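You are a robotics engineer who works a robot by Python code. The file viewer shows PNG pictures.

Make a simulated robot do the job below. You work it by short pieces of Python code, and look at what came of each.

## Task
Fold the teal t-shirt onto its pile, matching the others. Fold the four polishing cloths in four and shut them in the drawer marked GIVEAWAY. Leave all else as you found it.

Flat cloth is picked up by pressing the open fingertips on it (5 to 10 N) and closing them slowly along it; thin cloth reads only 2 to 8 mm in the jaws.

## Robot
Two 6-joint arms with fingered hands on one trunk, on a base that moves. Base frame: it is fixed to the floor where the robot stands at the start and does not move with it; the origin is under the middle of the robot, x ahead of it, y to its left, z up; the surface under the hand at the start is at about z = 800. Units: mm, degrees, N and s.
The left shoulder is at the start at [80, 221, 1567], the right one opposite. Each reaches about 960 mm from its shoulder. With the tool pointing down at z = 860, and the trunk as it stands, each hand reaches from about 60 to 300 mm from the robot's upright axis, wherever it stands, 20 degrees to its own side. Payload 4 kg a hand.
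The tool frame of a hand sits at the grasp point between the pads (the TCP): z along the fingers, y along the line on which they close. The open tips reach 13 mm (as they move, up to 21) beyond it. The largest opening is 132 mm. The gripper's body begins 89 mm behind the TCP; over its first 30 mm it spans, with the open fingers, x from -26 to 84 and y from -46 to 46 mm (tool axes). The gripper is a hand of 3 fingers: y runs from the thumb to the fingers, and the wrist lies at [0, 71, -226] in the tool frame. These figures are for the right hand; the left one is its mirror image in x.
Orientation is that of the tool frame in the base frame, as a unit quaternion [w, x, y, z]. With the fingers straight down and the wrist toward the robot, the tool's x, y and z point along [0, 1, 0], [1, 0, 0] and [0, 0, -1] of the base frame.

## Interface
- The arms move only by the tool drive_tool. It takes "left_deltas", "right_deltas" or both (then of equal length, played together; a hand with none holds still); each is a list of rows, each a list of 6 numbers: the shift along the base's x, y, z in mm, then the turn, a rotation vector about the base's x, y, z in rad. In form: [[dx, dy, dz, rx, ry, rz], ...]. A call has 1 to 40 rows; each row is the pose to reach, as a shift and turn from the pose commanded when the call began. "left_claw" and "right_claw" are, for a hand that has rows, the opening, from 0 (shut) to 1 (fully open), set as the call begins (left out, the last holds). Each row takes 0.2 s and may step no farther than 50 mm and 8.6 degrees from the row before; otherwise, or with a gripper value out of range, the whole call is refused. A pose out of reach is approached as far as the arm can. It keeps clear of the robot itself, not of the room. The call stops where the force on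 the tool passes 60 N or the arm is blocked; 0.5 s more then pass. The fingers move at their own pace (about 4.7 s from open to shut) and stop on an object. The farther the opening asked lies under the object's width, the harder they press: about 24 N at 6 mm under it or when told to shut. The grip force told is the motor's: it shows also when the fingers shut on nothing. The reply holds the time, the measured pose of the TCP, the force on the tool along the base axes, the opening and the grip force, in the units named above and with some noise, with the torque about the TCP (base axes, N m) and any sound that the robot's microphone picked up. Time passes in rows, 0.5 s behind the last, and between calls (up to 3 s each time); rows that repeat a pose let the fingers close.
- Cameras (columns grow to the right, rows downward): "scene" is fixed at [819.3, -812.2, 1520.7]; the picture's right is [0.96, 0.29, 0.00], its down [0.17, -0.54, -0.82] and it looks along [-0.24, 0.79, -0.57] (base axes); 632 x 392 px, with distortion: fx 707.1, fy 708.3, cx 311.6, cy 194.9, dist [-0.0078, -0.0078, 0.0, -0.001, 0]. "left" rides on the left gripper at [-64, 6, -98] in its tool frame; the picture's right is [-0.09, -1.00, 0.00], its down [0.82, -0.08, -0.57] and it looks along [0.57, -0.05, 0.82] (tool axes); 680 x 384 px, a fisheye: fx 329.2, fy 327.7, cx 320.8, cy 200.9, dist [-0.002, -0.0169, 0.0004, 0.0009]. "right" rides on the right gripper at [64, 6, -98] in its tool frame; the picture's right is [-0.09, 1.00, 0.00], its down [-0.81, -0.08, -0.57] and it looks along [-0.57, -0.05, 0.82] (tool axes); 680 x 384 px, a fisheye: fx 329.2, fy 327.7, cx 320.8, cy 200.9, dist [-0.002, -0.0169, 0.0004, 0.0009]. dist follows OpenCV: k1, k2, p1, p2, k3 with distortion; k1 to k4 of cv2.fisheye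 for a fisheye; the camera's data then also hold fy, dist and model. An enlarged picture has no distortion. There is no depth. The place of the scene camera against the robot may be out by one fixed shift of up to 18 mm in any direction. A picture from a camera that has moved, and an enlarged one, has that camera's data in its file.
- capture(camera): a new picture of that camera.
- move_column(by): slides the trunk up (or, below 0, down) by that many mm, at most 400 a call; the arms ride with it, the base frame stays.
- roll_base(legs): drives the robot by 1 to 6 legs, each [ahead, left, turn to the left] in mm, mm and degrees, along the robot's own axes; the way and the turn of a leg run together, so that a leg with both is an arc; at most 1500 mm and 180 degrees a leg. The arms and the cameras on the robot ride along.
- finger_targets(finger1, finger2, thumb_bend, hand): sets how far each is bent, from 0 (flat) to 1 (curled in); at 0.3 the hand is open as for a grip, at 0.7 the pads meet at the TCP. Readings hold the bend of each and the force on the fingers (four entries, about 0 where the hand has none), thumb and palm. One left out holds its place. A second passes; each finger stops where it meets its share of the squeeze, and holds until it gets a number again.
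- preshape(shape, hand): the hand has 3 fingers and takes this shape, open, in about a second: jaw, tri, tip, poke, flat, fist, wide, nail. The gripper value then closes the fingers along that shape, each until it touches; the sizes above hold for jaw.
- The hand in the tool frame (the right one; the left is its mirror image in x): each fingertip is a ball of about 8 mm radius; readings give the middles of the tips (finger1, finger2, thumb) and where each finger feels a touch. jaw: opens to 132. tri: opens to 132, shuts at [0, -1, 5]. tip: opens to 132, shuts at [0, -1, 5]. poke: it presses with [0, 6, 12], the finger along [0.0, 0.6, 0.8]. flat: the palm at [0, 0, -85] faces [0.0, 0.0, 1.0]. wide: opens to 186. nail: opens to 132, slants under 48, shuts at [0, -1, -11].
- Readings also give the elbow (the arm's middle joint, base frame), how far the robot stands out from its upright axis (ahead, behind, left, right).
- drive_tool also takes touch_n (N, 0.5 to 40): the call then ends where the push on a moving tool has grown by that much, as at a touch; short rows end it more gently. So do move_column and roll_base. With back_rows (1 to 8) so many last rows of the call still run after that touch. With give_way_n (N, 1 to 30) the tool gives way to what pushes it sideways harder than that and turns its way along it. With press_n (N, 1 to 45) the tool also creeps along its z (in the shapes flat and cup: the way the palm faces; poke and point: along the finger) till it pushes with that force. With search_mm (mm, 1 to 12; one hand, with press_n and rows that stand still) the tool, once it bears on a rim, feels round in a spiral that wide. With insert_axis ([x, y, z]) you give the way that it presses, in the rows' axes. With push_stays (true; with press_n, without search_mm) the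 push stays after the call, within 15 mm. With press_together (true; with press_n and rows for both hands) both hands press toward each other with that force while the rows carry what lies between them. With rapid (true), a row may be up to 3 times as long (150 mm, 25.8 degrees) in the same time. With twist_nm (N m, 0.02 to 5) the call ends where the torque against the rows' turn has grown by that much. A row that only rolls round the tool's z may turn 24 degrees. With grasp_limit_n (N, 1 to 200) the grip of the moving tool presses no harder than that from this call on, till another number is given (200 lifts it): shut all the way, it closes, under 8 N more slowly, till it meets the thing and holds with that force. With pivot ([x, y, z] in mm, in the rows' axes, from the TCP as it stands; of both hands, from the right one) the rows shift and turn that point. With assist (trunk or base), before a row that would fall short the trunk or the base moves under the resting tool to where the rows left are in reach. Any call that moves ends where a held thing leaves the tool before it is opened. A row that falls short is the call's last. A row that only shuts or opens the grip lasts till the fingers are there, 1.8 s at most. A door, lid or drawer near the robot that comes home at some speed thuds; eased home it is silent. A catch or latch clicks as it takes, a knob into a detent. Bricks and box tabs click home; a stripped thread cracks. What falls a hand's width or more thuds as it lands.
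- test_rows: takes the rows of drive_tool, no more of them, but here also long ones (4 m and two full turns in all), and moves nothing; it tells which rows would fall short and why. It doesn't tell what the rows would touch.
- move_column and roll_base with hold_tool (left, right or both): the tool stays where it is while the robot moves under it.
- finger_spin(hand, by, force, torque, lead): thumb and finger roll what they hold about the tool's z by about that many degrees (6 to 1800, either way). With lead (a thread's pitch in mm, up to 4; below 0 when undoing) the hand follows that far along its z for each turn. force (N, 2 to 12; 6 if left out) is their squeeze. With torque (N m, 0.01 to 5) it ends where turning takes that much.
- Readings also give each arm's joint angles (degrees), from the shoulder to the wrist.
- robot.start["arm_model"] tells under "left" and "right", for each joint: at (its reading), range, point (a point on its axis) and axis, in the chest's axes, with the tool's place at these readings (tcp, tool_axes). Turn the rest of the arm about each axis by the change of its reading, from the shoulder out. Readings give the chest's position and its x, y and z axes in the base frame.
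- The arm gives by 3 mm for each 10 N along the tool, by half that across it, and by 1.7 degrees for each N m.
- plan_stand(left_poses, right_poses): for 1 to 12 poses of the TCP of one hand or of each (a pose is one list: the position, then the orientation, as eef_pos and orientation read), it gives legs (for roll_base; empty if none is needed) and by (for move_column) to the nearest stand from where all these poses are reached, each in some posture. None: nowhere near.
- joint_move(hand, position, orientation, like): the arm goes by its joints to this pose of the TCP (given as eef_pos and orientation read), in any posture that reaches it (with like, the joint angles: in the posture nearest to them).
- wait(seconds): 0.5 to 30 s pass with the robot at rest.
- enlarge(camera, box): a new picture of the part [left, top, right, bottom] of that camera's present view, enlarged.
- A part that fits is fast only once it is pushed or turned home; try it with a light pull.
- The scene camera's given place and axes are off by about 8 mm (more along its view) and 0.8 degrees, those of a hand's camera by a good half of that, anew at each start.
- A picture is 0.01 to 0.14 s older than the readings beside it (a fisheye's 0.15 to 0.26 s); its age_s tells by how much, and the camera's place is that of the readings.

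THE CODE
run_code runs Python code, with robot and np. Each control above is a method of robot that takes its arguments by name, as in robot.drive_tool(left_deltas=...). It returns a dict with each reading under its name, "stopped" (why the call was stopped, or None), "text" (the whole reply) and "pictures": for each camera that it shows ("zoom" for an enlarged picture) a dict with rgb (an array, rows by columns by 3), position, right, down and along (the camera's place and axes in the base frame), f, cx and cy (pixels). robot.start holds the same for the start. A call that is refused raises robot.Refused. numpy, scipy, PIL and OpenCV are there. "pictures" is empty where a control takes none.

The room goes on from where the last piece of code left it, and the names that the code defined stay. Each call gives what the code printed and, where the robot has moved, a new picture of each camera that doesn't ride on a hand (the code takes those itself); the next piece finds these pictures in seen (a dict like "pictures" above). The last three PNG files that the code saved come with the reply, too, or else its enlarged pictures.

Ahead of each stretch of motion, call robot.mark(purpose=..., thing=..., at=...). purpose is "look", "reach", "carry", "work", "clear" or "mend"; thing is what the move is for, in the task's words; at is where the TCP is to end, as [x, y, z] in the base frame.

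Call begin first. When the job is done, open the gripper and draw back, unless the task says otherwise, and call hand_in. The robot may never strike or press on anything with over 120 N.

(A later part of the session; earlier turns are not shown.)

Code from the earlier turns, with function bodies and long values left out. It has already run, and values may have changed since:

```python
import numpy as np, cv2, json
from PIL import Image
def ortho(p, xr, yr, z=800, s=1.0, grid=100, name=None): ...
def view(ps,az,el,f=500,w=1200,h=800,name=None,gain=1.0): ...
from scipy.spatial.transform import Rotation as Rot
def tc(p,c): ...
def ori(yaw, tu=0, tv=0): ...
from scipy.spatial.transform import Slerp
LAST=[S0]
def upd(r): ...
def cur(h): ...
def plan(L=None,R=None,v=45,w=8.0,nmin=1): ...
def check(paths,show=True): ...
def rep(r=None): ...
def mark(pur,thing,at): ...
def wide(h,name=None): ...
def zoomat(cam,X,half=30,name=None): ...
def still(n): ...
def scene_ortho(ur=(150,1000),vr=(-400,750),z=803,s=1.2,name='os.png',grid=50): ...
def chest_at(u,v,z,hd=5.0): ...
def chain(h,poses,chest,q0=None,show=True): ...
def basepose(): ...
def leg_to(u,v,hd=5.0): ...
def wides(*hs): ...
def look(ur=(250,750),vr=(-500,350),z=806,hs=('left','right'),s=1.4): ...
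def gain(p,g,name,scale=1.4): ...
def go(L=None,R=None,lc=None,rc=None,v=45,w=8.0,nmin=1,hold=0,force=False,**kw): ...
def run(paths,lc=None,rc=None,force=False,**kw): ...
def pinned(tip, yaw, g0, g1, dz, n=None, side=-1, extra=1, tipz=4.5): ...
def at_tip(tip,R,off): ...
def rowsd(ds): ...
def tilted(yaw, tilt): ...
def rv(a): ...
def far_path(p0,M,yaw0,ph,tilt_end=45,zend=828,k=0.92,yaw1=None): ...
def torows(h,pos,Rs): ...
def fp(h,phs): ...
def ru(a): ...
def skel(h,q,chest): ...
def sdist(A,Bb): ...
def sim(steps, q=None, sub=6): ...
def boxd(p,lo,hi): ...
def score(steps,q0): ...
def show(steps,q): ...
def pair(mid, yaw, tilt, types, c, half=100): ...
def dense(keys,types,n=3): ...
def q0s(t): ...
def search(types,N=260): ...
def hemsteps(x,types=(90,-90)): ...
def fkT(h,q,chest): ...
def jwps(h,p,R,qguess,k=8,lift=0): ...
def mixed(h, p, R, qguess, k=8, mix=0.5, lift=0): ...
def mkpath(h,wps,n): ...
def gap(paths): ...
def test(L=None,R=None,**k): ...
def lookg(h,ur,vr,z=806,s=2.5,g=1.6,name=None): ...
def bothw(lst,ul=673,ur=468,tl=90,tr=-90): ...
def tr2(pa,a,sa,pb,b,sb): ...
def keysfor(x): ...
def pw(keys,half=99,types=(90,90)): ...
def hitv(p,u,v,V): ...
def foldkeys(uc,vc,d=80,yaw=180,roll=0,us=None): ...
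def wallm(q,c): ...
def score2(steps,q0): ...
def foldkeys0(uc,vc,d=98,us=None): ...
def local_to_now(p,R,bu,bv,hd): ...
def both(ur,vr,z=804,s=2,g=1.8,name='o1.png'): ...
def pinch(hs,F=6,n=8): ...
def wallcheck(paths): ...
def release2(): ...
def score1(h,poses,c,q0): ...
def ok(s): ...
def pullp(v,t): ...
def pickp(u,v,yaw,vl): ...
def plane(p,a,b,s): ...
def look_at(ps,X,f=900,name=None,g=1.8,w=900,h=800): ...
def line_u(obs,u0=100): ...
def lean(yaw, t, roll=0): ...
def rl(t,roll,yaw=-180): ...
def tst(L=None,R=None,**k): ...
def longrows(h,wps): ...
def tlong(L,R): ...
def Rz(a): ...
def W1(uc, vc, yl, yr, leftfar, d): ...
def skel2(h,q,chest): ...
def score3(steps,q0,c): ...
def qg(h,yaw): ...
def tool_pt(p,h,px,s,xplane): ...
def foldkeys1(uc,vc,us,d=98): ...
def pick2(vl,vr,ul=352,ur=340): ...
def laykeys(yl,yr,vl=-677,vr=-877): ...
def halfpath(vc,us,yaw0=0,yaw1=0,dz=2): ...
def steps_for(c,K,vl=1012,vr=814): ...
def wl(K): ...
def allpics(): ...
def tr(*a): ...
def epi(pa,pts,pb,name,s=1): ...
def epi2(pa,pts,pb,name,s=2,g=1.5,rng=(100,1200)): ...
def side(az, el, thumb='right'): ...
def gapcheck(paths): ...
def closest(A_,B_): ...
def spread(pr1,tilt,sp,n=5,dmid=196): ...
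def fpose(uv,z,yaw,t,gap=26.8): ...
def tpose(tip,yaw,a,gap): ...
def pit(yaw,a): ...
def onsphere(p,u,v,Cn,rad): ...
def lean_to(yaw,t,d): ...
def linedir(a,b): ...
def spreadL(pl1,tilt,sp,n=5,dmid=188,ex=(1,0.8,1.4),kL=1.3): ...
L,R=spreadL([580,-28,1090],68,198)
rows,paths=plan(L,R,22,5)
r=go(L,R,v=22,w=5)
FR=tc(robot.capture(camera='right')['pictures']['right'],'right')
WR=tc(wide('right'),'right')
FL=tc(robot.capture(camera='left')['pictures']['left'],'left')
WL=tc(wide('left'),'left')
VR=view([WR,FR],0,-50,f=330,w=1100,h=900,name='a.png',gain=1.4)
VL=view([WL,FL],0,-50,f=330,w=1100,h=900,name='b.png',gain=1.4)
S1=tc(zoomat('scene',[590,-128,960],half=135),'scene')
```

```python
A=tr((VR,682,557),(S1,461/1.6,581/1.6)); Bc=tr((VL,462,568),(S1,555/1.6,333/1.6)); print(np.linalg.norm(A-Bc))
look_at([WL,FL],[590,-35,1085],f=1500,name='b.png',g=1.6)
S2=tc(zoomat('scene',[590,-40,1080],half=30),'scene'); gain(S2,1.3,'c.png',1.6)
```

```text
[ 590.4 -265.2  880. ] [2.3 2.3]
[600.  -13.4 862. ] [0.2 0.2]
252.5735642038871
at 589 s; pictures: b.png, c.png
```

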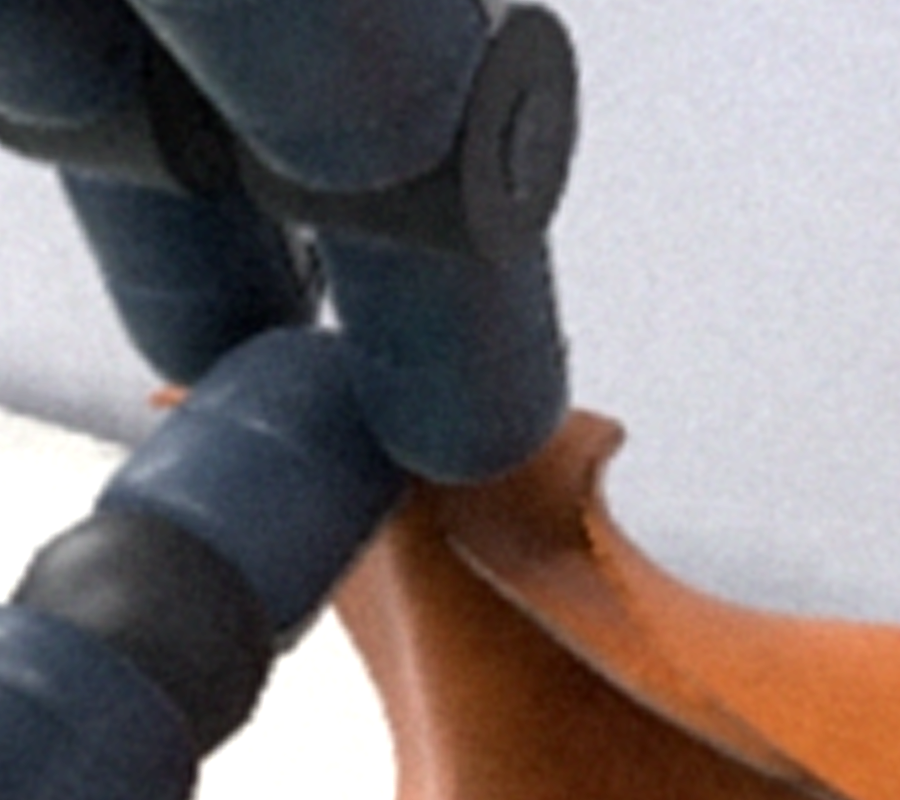

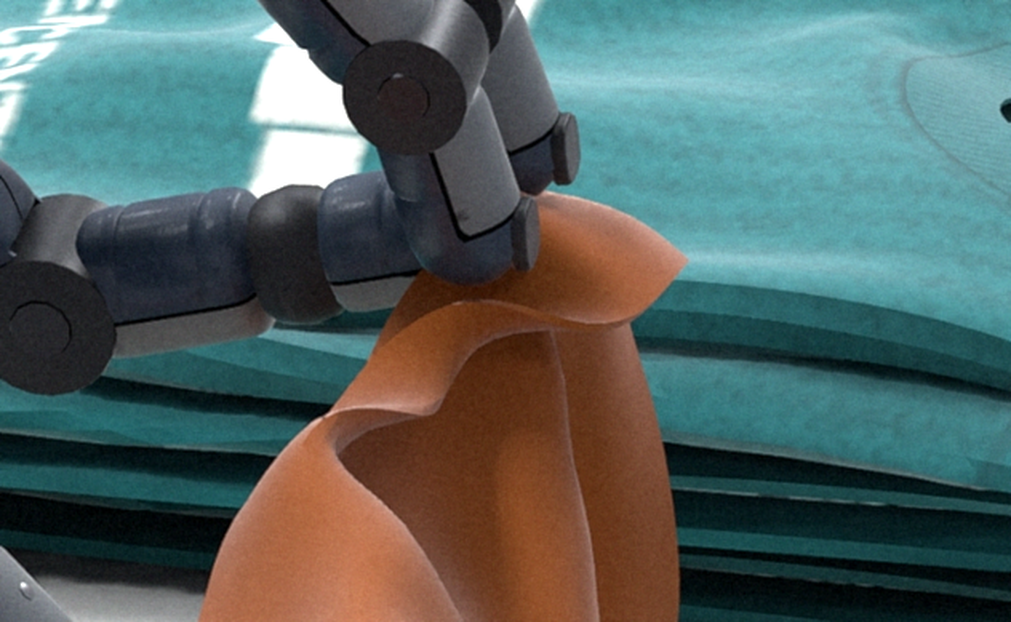

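```python
du=50; vc=-127; sp=209
K=[(462,1050,69),(456,1018,68),(484,1000,64),(532,968,57),(586,928,49),(628,893,43)]
L=[([u+du,vc+sp/2,z+2],ori(0,t)) for u,z,t in K]; R=[([u+du,vc-sp/2,z-12],ori(0,t)) for u,z,t in K]
rows,paths=plan(L[:1],R[:1],16,4); check(paths); print(gapcheck(paths))
rows,paths=plan(L,R,22,4); check(paths); print(gapcheck(paths))
```

```text
left n 8 max err 0 min margin 12 q min [-18. -38. 134.  -9. -82.  13.] max [-14. -25. 135.  -7. -69.  19.] end [-18. -38. 134.  -9. -69.  19.]
right n 8 max err 0 min margin 22 q min [-54. -23. 124. -23. -91.  39.] max [-44. -13. 125. -19. -84.  53.] end [-54. -23. 124. -23. -84.  53.]
20.29970553458881
left n 19 max err 0 min margin 10 q min [-18. -38.  89.  -9. -88.   6.] max [ -6.   1. 137.  -0. -66.  20.] end [ -6.   1.  89.  -0. -88.   6.]
right n 19 max err 0 min margin 20 q min [-55. -23.  79. -23. -91.  26.] max [-26.   8. 127.  -1. -80.  55.] end [-26.   8.  79.  -1. -84.  26.]
21.3401031245036
at 589 s; pictures: none, as the robot has not moved
```

```python
mark('work','orange polishing cloth',[678,vc-sp/2,881])
r=go(L[:1],R[:1],v=12,w=4); print(r['left_fingertips'],r['right_fingertips'])
```

```text
t 591.7 stopped None base [132.9, -188.0, 4.9] chest [129.9, -189.3, 1515.6]
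  left [ 511.4  -22.7 1052.9] y ['0.36', '0.01', '0.93'] z ['0.93', '-0.00', '-0.36'] F [1.2, -0.8, 2.3] gap 0.0 grip 20.1 q [-18. -38. 135.  -8. -69.  19.]
  right [ 511.7 -231.9 1038.7] y ['0.35', '-0.00', '0.94'] z ['0.94', '-0.00', '-0.35'] F [-1.0, -0.7, 0.2] gap 0.0 grip 20.3 q [-55. -23. 124. -24. -84.  54.]
[[-12.6, 3.1, 5.3], [12.0, 4.5, 5.8], [0.5, -5.2, 3.6]] [[11.4, 3.8, 6.2], [-12.2, 3.8, 6.0], [0.3, -3.9, 4.3]]
at 592 s; pictures: scene
```

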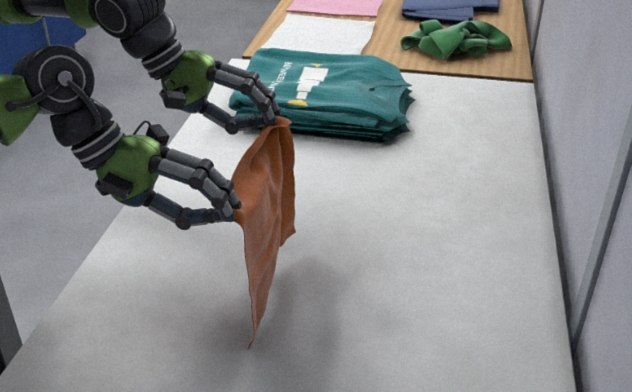

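```python
FR=tc(robot.capture(camera='right')['pictures']['right'],'right'); WR=tc(wide('right'),'right')
FL=tc(robot.capture(camera='left')['pictures']['left'],'left'); WL=tc(wide('left'),'left')
VR=view([WR,FR],0,-50,f=330,w=1100,h=900,name='a.png',gain=1.4)
VL=view([WL,FL],0,-50,f=330,w=1100,h=900,name='b.png',gain=1.4)
S1=tc(zoomat('scene',[530,-128,920],half=135),'scene'); gain(S1,1.3,'c.png',1.6)
```

```text
at 594 s; pictures: a.png, b.png, c.png
```

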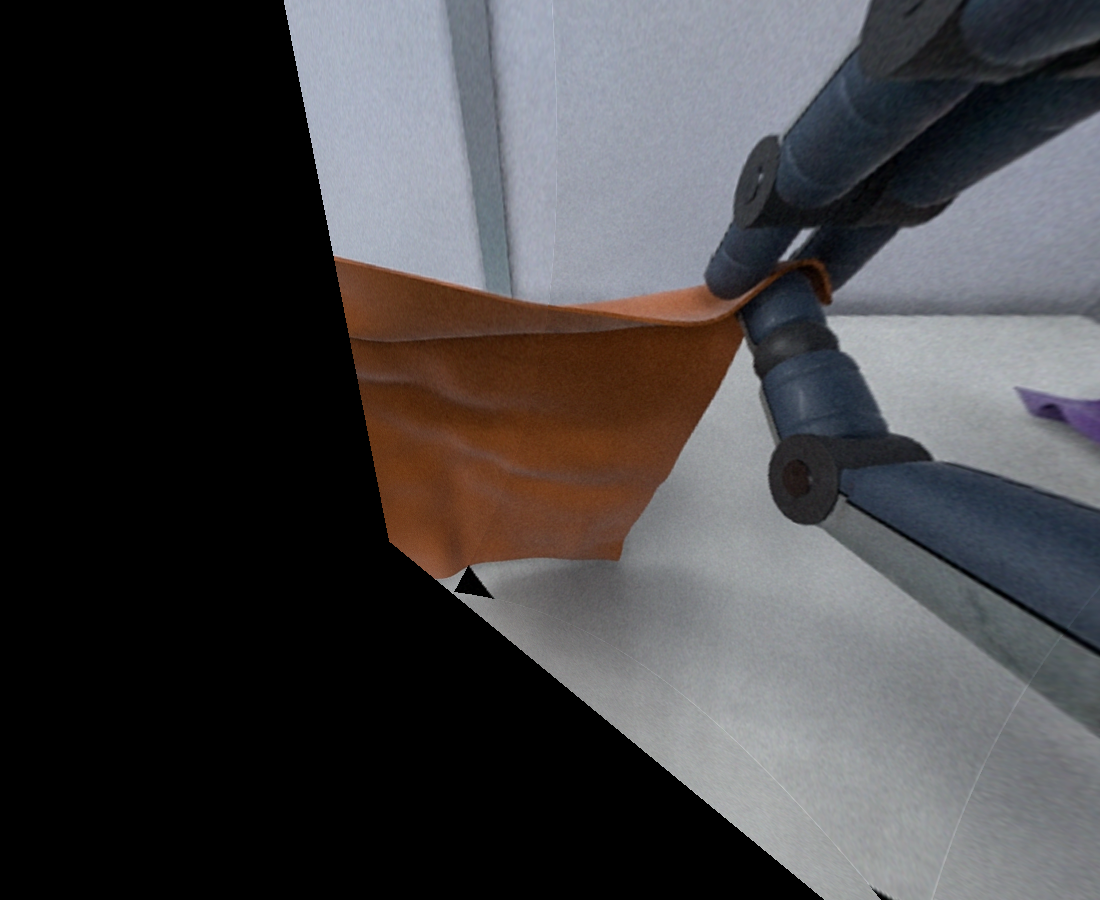

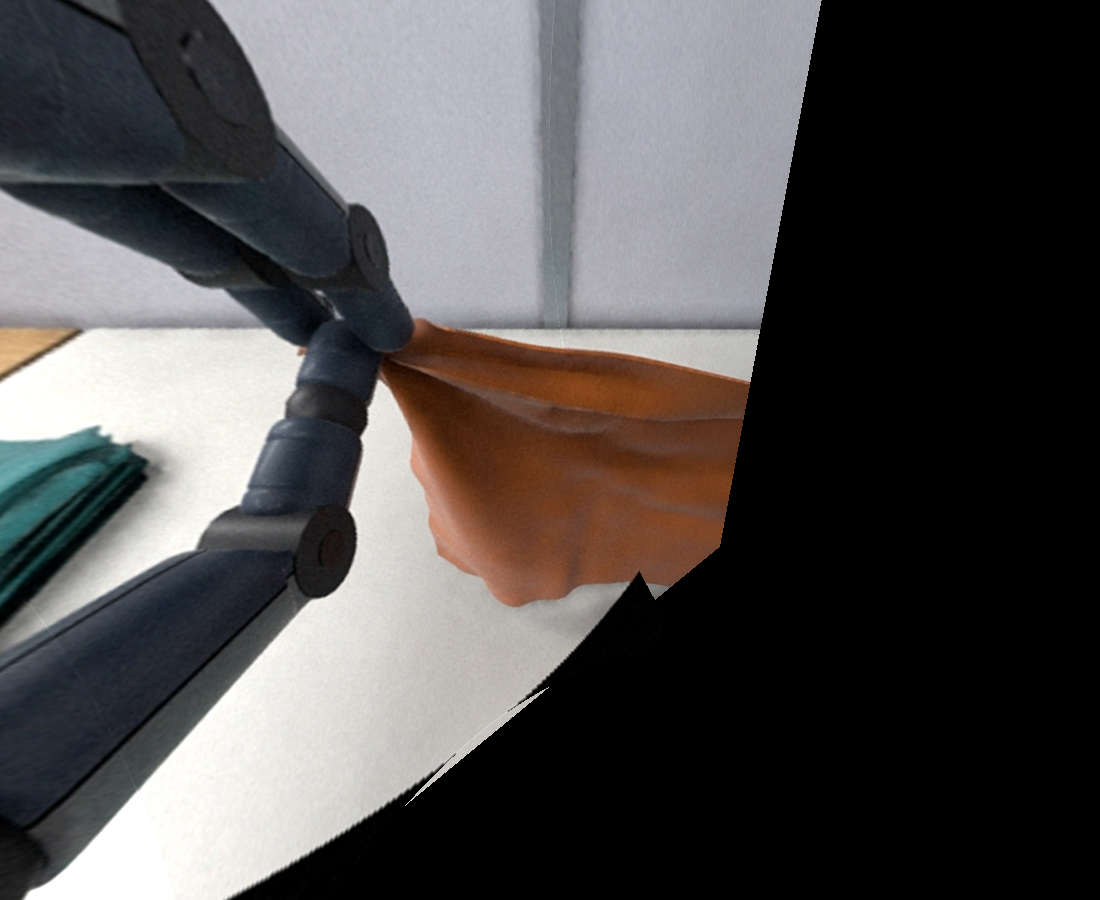

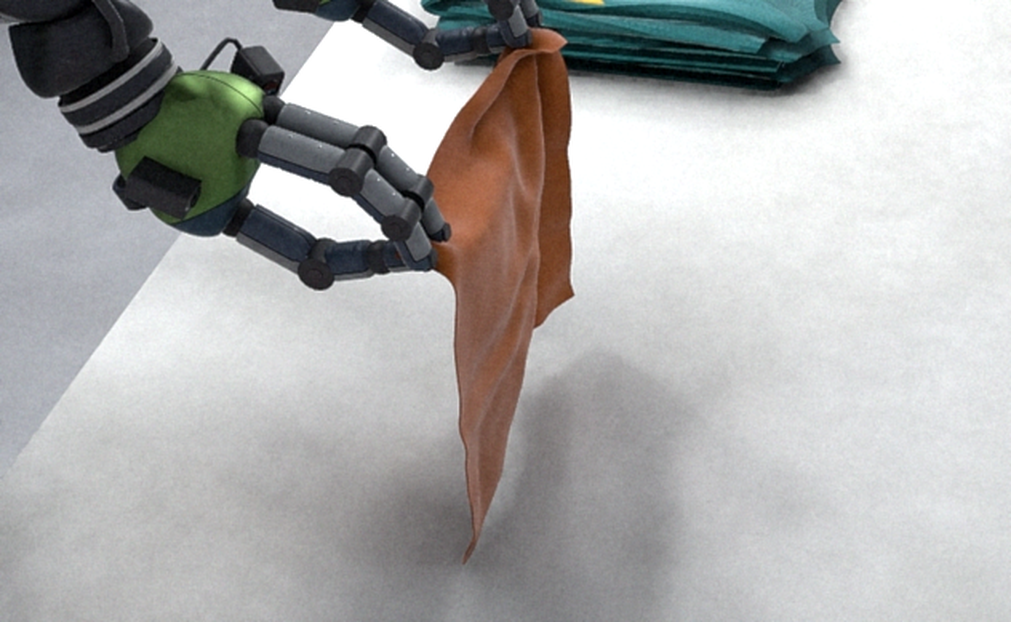

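```python
A=tr((VR,620,560),(S1,465/1.6,564/1.6)); Bc=tr((VL,438,555),(S1,574/1.6,295/1.6)); print(np.linalg.norm(A-Bc))
print(tr((VL,512,606),(VR,444,578)))
print(LAST[0]['left_ft_force'],LAST[0]['right_ft_force'])
```

```text
[ 525.5 -226.8  807.8] [0.3 0.3]
[539.7  13.1 829.5] [1.4 1.4]
241.25976254946147
[548.6 -37.7 674.5] [7.8 7.8]
[548.6 -37.7 674.5]
[1.2, -0.8, 2.3] [-1.0, -0.7, 0.2]
at 594 s; pictures: none, as the robot has not moved
```

```python
K=[(456,1018,68),(484,1000,64),(532,968,57),(586,928,49),(628,893,43)]
sp=208
L=[([510,vc+sp/2,1038],ori(0,69),1.0)]+[([u+du,vc+sp/2,z-1],ori(0,t),s) for (u,z,t),s in zip(K,(2,3,4.2,5.5,6.6))]
R=[([510,vc-sp/2,1040],ori(0,69),1.0)]+[([u+du,vc-sp/2,z+1],ori(0,t),s) for (u,z,t),s in zip(K,(2,3,4.2,5.5,6.6))]
r=go(L,R,v=20,w=4); print(r['left_fingertips'],r['right_fingertips'])
```

```text
t 602.1 stopped None base [132.9, -188.0, 4.9] chest [132.2, -188.9, 1515.6]
  left [678.3 -23.3 891.8] y ['0.73', '-0.01', '0.69'] z ['0.69', '0.00', '-0.73'] F [0.0, -0.2, 2.3] gap 0.0 grip 20.0 q [ -7.   0.  90.  -1. -87.   6.]
  right [ 678.4 -230.6  893.6] y ['0.73', '-0.00', '0.68'] z ['0.68', '0.00', '-0.73'] F [-1.2, -0.7, 0.3] gap 0.0 grip 19.1 q [-26.   7.  82.  -1. -87.  26.]
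[[-12.6, 3.1, 5.3], [12.0, 4.5, 5.8], [-0.2, -3.7, 3.9]] [[11.4, 3.8, 6.2], [-12.2, 3.8, 6.0], [0.3, -3.9, 4.3]]
at 602 s; pictures: scene
```

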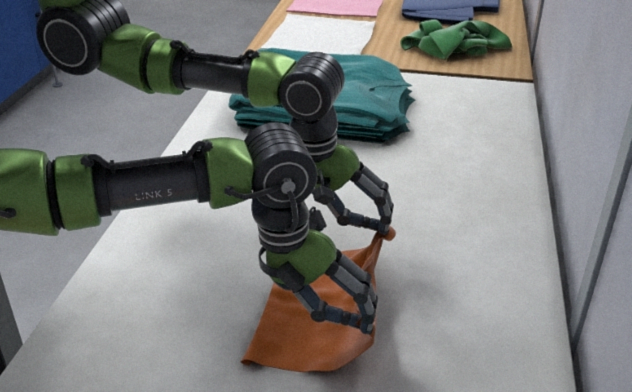

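```python
FR=tc(robot.capture(camera='right')['pictures']['right'],'right'); WR=tc(wide('right'),'right')
FL=tc(robot.capture(camera='left')['pictures']['left'],'left'); WL=tc(wide('left'),'left')
S1=tc(zoomat('scene',[600,-128,840],half=110),'scene'); gain(S1,1.3,'c.png',1.6)
a=ortho(WL,(480,740),(-300,50),z=802,s=2,grid=50); b=ortho(WR,(480,740),(-300,50),z=802,s=2,grid=50)
Image.fromarray(np.clip(np.hstack([a,b])*1.6,0,255).astype(np.uint8)).save('a.png')
ortho(S1,(480,740),(-300,50),z=802,s=2.5,grid=50,name='b.png');
```

```text
at 603 s; pictures: c.png, a.png, b.png
```

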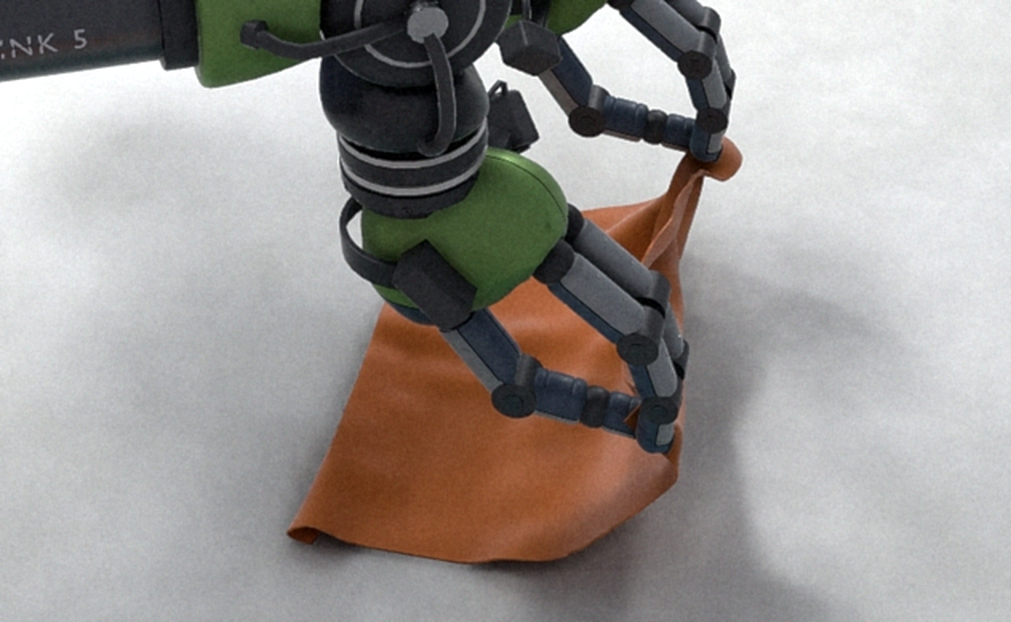

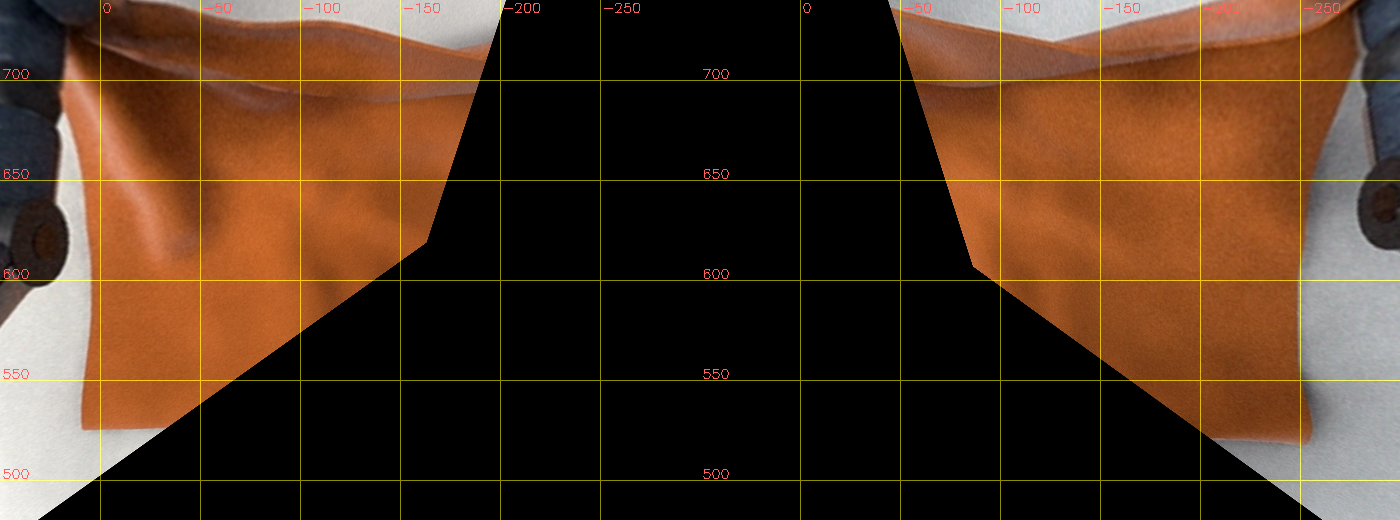

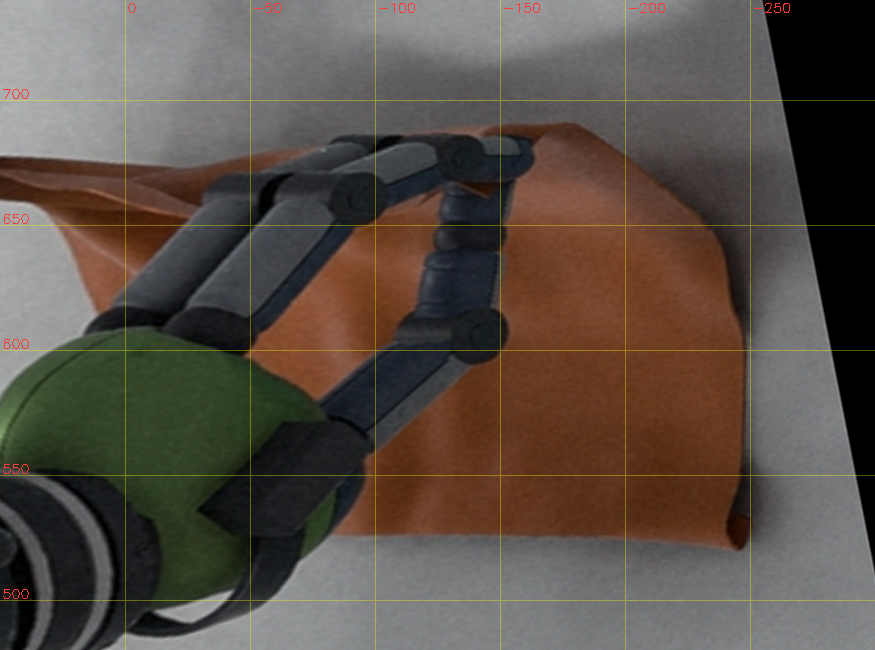

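```python
vc=-124
L=[([742,vc+sp/2,879],ori(0,40))]; R=[([742,vc-sp/2,881],ori(0,40))]
mark('work','orange polishing cloth',R[0][0])
r=go(L,R,v=14,w=4); print(r['left_fingertips'],r['right_fingertips'])
S1=tc(zoomat('scene',[640,-128,840],half=110),'scene'); gain(S1,1.3,'c.png',1.6)
ortho(S1,(500,780),(-300,50),z=802,s=2.5,grid=50,name='b.png');
```

```text
t 605.5 stopped None base [132.9, -188.0, 4.9] chest [133.3, -188.7, 1515.6]
  left [742.4 -19.4 878.6] y ['0.77', '0.00', '0.64'] z ['0.64', '0.00', '-0.77'] F [-0.3, -0.2, 1.9] gap 0.0 grip 20.1 q [ -5.  13.  73.   0. -86.   5.]
  right [ 742.6 -228.6  880.7] y ['0.76', '0.00', '0.65'] z ['0.65', '0.00', '-0.76'] F [-1.0, -0.6, -0.4] gap 0.0 grip 19.8 q [-23.  19.  65.  -0. -84.  22.]
[[-12.6, 3.1, 5.3], [12.5, 2.5, 6.1], [0.3, -3.7, 2.3]] [[11.4, 3.8, 6.2], [-12.2, 3.8, 6.0], [0.3, -3.9, 4.3]]
at 606 s; pictures: scene, c.png, b.png
```

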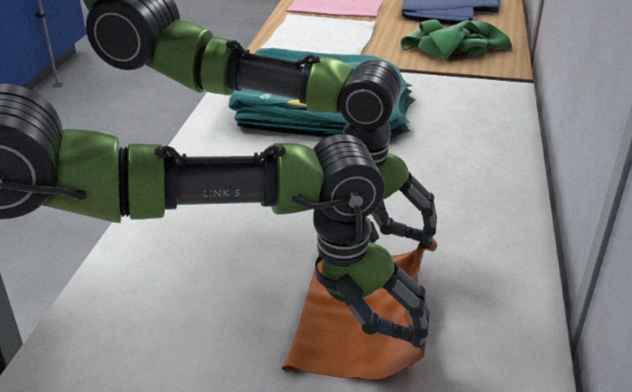

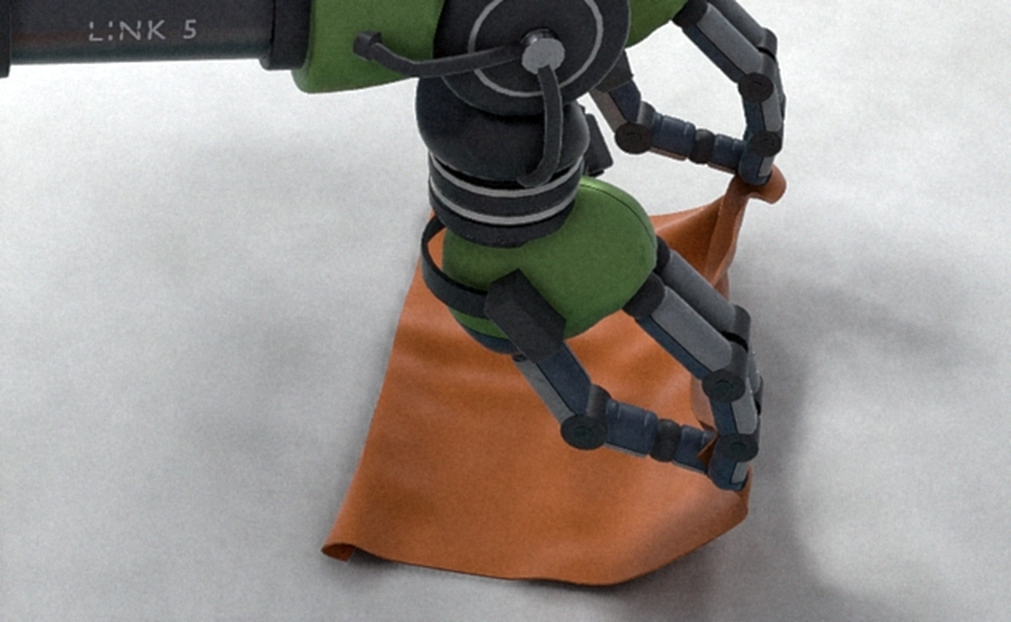

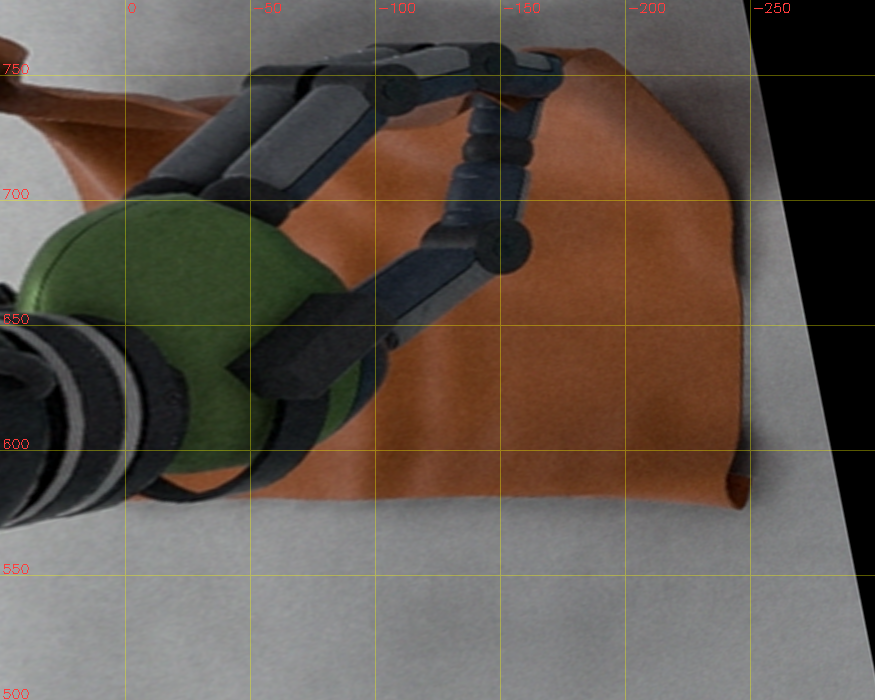

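```python
S2=tc(zoomat('scene',[590,-235,805],half=28),'scene'); gain(S2,1.5,'c.png',1.6)
FR=tc(robot.capture(camera='right')['pictures']['right'],'right'); WR=tc(wide('right'),'right')
FL=tc(robot.capture(camera='left')['pictures']['left'],'left'); WL=tc(wide('left'),'left')
a=ortho(WL,(540,800),(-300,50),z=802,s=2,grid=50); b=ortho(WR,(540,800),(-300,50),z=802,s=2,grid=50)
Image.fromarray(np.clip(np.hstack([a,b])*1.6,0,255).astype(np.uint8)).save('a.png')
S3=tc(zoomat('scene',[745,-25,870],half=28),'scene'); gain(S3,1.5,'b.png',1.6)
```

```text
at 607 s; pictures: c.png, a.png, b.png
```

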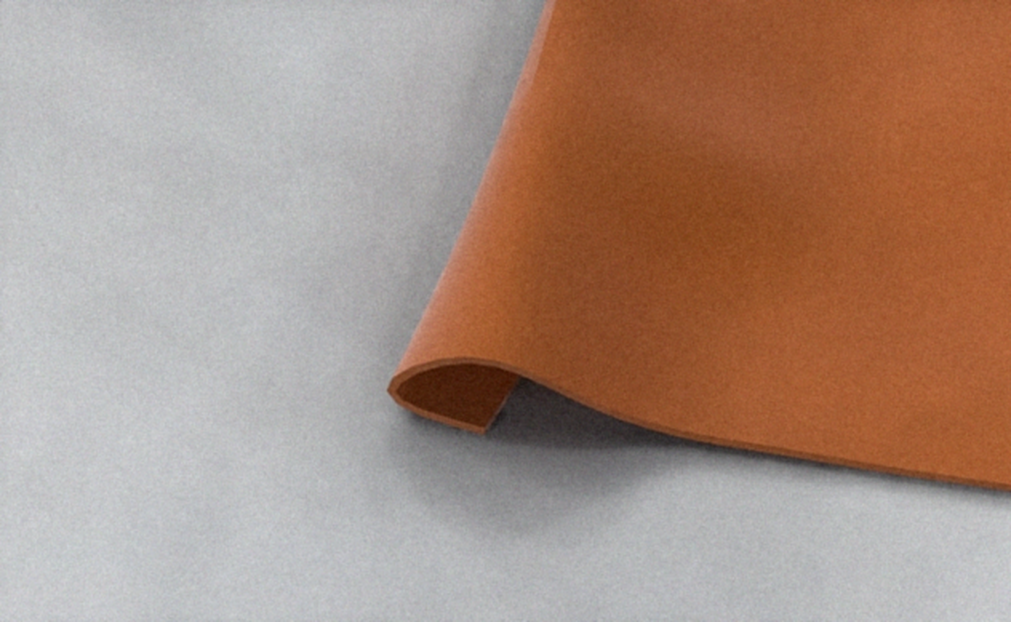

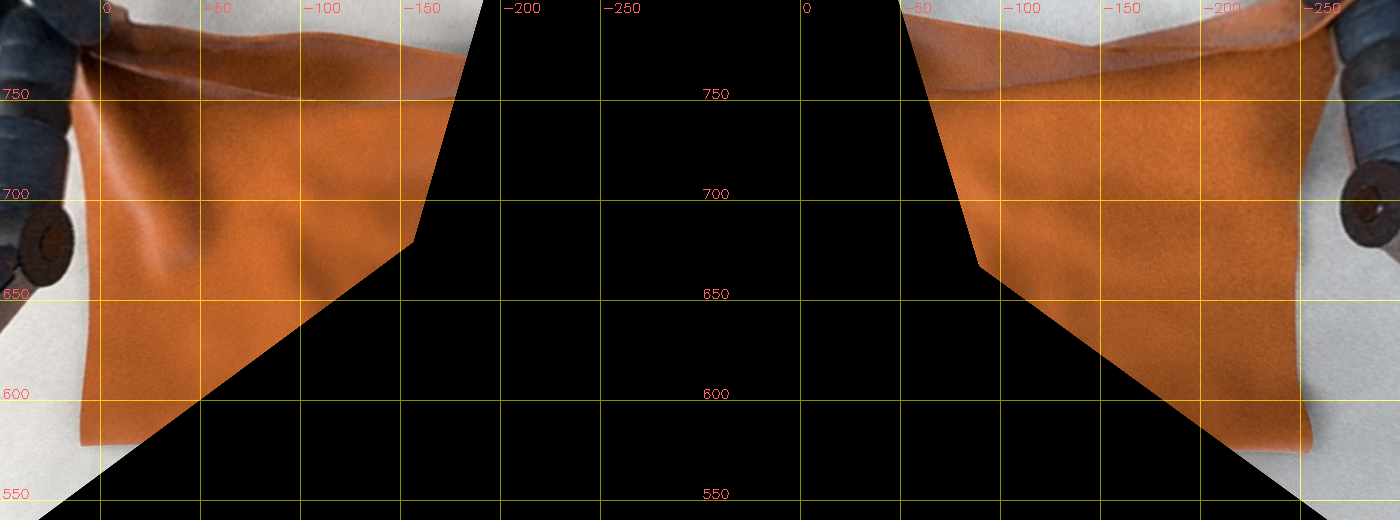

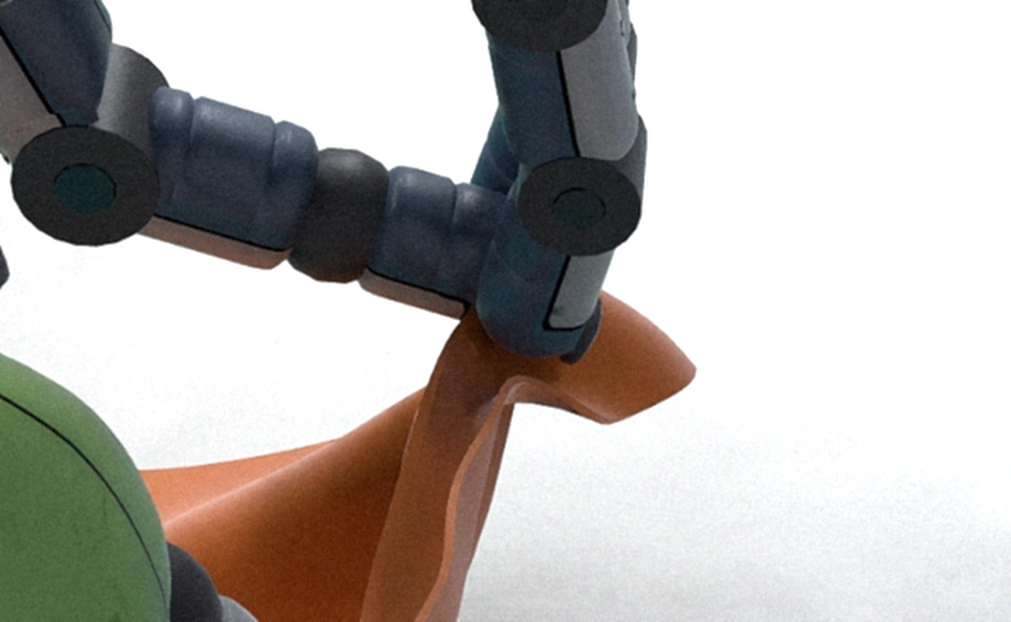

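```python
sp=204; vc=-123
K=[(705,932,50),(648,992,62),(598,1028,68)]
L=[([u,vc+sp/2,z-1],ori(0,t)) for u,z,t in K]; R=[([u,vc-sp/2,z+1],ori(0,t)) for u,z,t in K]
mark('mend','orange polishing cloth',R[-1][0])
r=go(L,R,v=20,w=4); print(r['left_fingertips'],r['right_fingertips'])
S2=tc(zoomat('scene',[590,-150,850],half=75),'scene'); gain(S2,1.5,'c.png',1.6)
```

```text
t 610.2 stopped None base [132.9, -188.0, 4.9] chest [130.7, -189.1, 1515.6]
  left [ 598.2  -21.3 1026.9] y ['0.37', '-0.00', '0.93'] z ['0.93', '-0.00', '-0.37'] F [0.8, -1.3, 2.0] gap 0.0 grip 19.6 q [-11. -24. 124.  -6. -72.  11.]
  right [ 597.4 -224.8 1029.7] y ['0.38', '-0.00', '0.93'] z ['0.93', '-0.00', '-0.38'] F [-0.7, -0.5, 0.1] gap 0.0 grip 19.9 q [-42. -13. 116. -18. -82.  41.]
[[-12.6, 3.1, 5.3], [11.4, 1.4, 4.9], [0.3, -3.7, 2.3]] [[11.4, 3.8, 6.2], [-12.2, 3.8, 6.0], [0.3, -3.9, 4.3]]
at 610 s; pictures: scene, c.png
```

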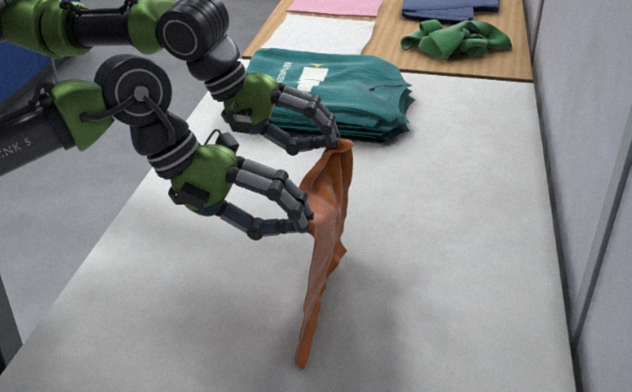

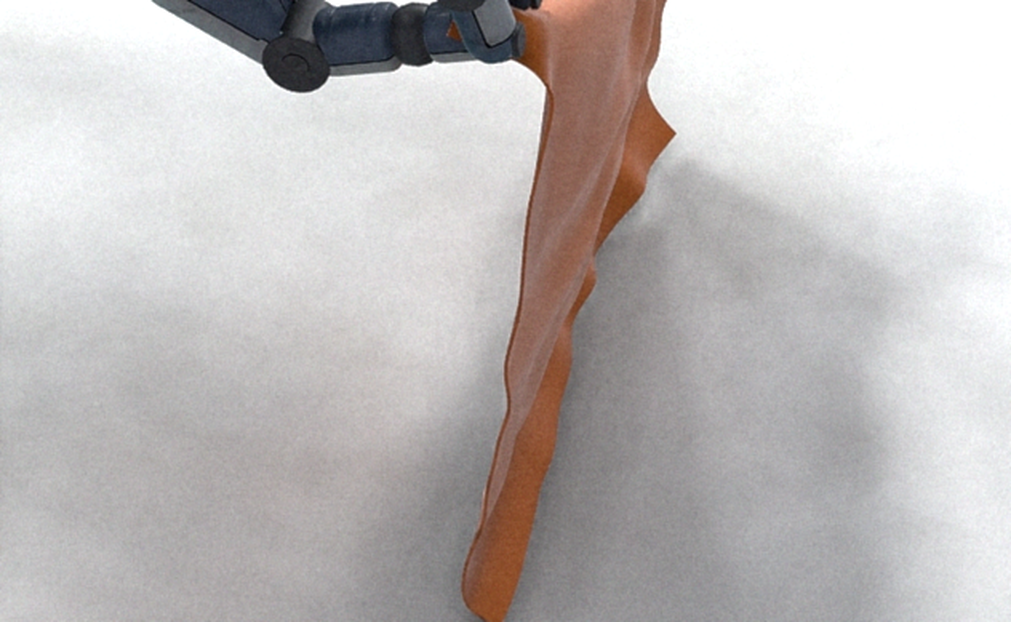

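```python
K=[(592,1048,69),(540,1052,70)]
L=[([u,vc+sp/2,z-1],ori(0,t)) for u,z,t in K]; R=[([u,vc-sp/2,z+1],ori(0,t)) for u,z,t in K]
r=go(L,R,v=12,w=4); print(r['left_fingertips'],r['right_fingertips'])
```

```text
t 613.6 stopped None base [132.9, -188.0, 4.9] chest [130.1, -189.2, 1515.6]
  left [ 539.9  -20.9 1051.6] y ['0.34', '-0.00', '0.94'] z ['0.94', '0.00', '-0.34'] F [0.7, -0.7, 2.2] gap 0.0 grip 20.3 q [-15. -34. 132.  -8. -70.  16.]
  right [ 540.2 -225.2 1052.8] y ['0.35', '0.00', '0.94'] z ['0.94', '0.01', '-0.35'] F [-0.4, -0.9, -0.3] gap 0.0 grip 19.9 q [-50. -20. 124. -23. -85.  48.]
[[-12.6, 3.1, 5.3], [11.4, 1.4, 4.9], [0.3, -3.7, 2.3]] [[11.4, 3.8, 6.2], [-12.2, 3.8, 6.0], [0.3, -3.9, 4.3]]
at 614 s; pictures: scene
```

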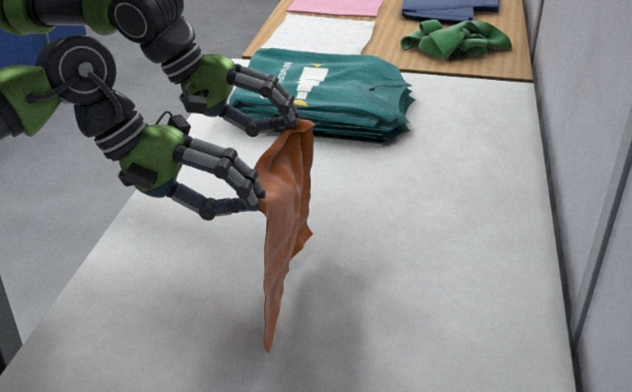

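```python
S1=tc(zoomat('scene',[555,-150,850],half=85),'scene'); gain(S1,1.4,'c.png',1.6)
FR=tc(robot.capture(camera='right')['pictures']['right'],'right'); WR=tc(wide('right'),'right')
FL=tc(robot.capture(camera='left')['pictures']['left'],'left'); WL=tc(wide('left'),'left')
VR=view([WR,FR],0,-50,f=330,w=1100,h=900,name='a.png',gain=1.4)
VL=view([WL,FL],0,-50,f=330,w=1100,h=900,name='b.png',gain=1.4)
```

```text
at 615 s; pictures: c.png, a.png, b.png
```

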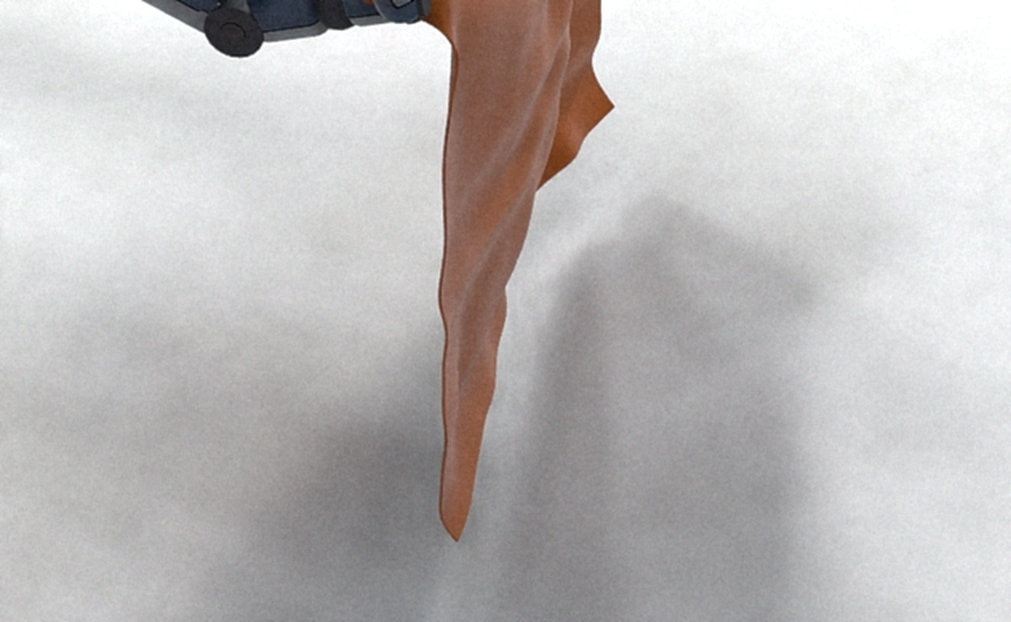

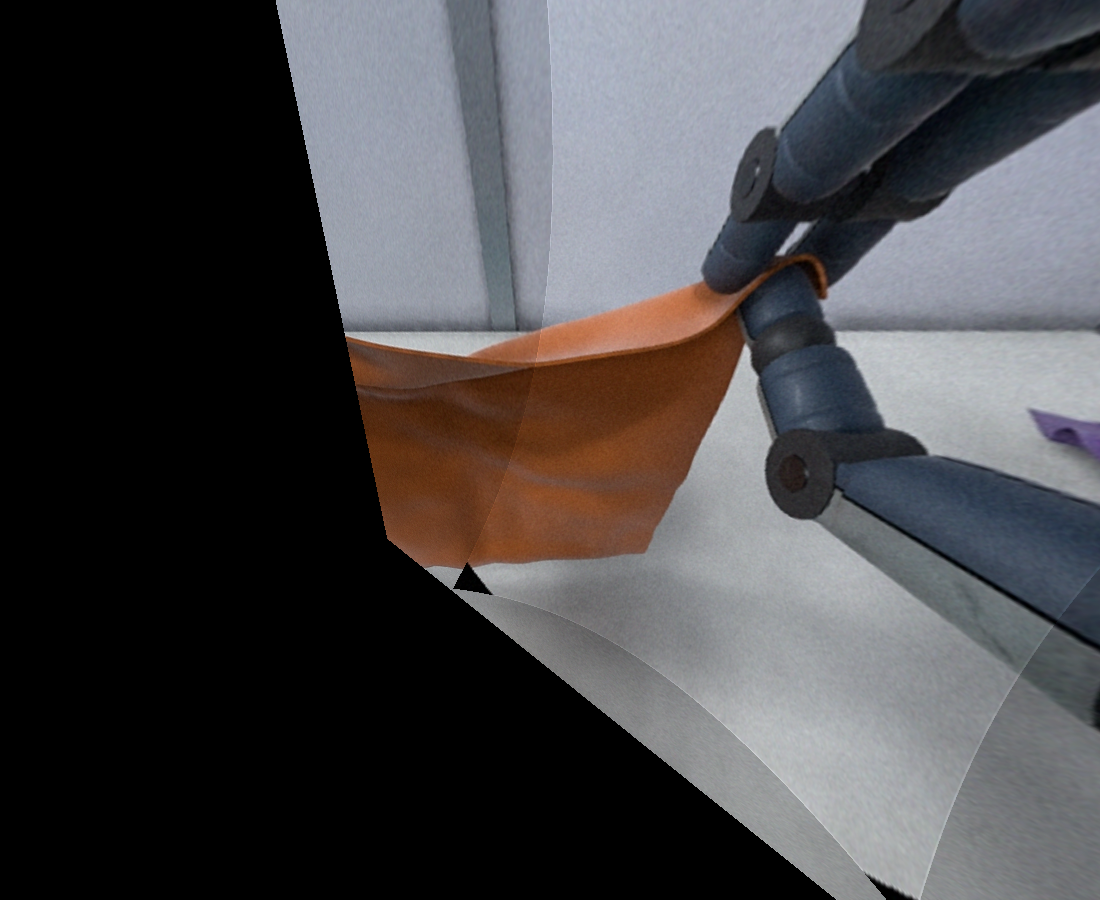

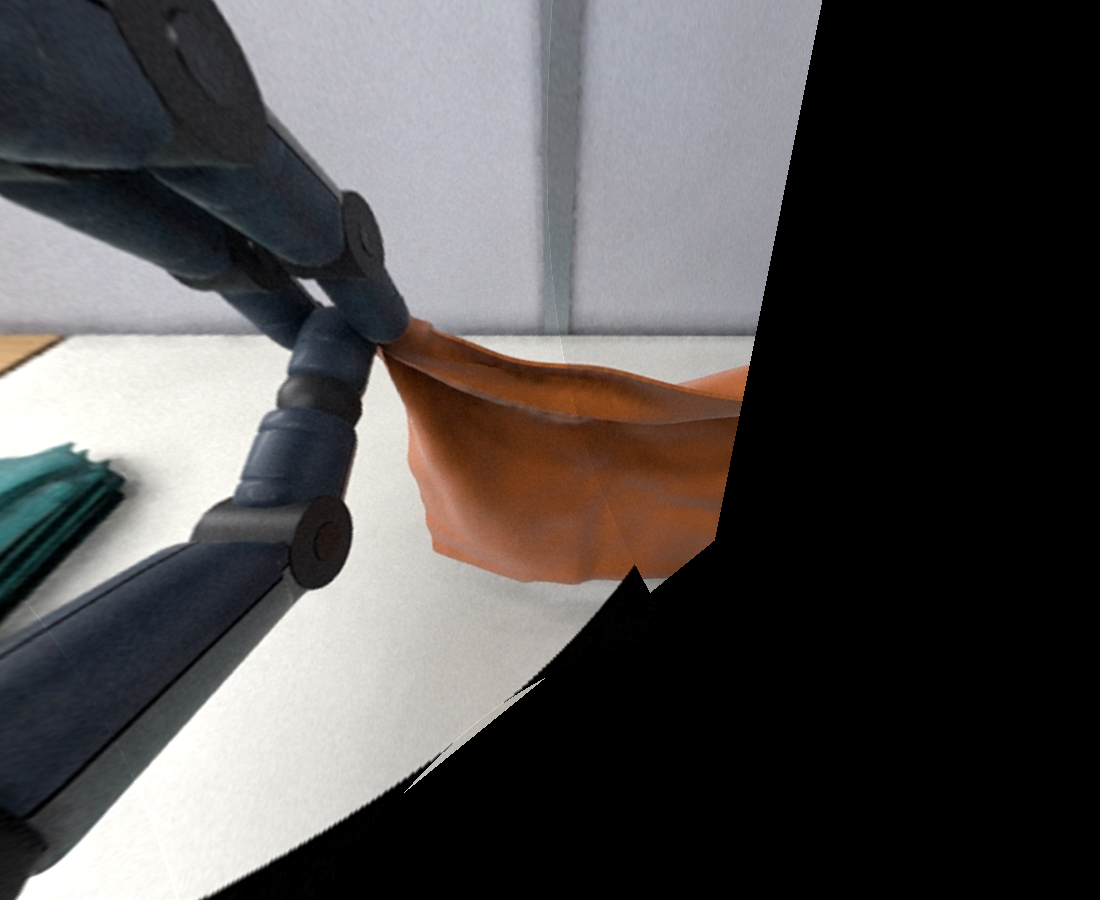

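```python
mark('work','orange polishing cloth',[190,-225,1052])
leg=leg_to(-220,-199,5); print(leg)
r=upd(robot.roll_base(legs=[leg])); rep(r); print(basepose(), r['left_fingertips'],r['right_fingertips'])
```

```text
[-336.00879490513887, -0.4256216785779973, 0.09999999999999964]
t 617.8 stopped None base [-208.3, -219.0, 5.4] chest [-200.1, -220.3, 1515.6]
  left [ 205.3  -19.3 1050.6] y ['0.35', '0.00', '0.94'] z ['0.94', '0.01', '-0.35'] F [0.7, -0.7, 2.4] gap 0.0 grip 20.3 q [-15. -34. 132.  -8. -69.  16.]
  right [ 207.7 -223.  1051.8] y ['0.35', '0.00', '0.94'] z ['0.94', '0.01', '-0.35'] F [-1.0, -1.5, -0.2] gap 0.0 grip 19.9 q [-51. -20. 124. -23. -85.  49.]
(array([-226.6, -200. ]), 5.4) [[-12.6, 3.1, 5.3], [11.4, 1.4, 4.9], [0.3, -3.7, 2.3]] [[11.4, 3.8, 6.2], [-12.2, 3.8, 6.0], [0.3, -3.9, 4.3]]
at 618 s; pictures: scene
```

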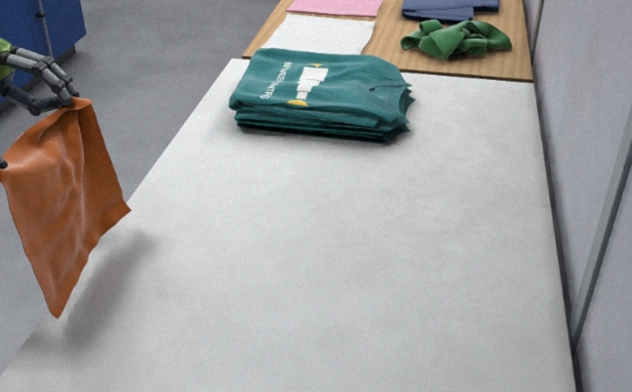

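```python
vc=-121; sp=204
K=[(166,1046,69),(160,1002,67),(192,988,64),(262,974,58),(332,944,51),(388,905,44),(415,890,42)]
L=[([u,vc+sp/2,z-1],ori(0,t)) for u,z,t in K]; R=[([u,vc-sp/2,z+1],ori(0,t)) for u,z,t in K]
rows,paths=plan(L,R,20,4); check(paths); print(gapcheck(paths))
mark('work','orange polishing cloth',R[-1][0])
r=go(L,R,v=20,w=4); print(r['left_fingertips'],r['right_fingertips'])
```

```text
left n 25 max err 0 min margin 13 q min [-18. -40.  73.  -9. -87.   5.] max [ -5.  14. 134.  -0. -63.  19.] end [ -5.  14.  73.  -0. -85.   5.]
right n 25 max err 0 min margin 22 q min [-58. -23.  65. -24. -87.  24.] max [-23.  20. 125.  -1. -81.  59.] end [-23.  20.  65.  -1. -83.  24.]
26.030858821035295
t 623.5 stopped None base [-208.7, -219.0, 5.4] chest [-200.3, -219.9, 1515.6]
  left [413.2 -18.6 889.7] y ['0.74', '-0.00', '0.67'] z ['0.67', '-0.00', '-0.74'] F [-0.1, -0.8, 2.0] gap 0.0 grip 20.0 q [ -5.  12.  75.  -0. -85.   5.]
  right [ 412.6 -223.4  891.6] y ['0.74', '-0.00', '0.67'] z ['0.67', '-0.00', '-0.74'] F [-1.0, -0.9, 0.0] gap 0.0 grip 20.0 q [-23.  18.  67.  -1. -83.  24.]
[[-11.9, 4.1, 4.6], [11.4, 1.4, 4.9], [0.0, -2.6, 1.5]] [[11.4, 3.8, 6.2], [-12.2, 3.8, 6.0], [0.3, -3.9, 4.3]]
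at 624 s; pictures: scene
```

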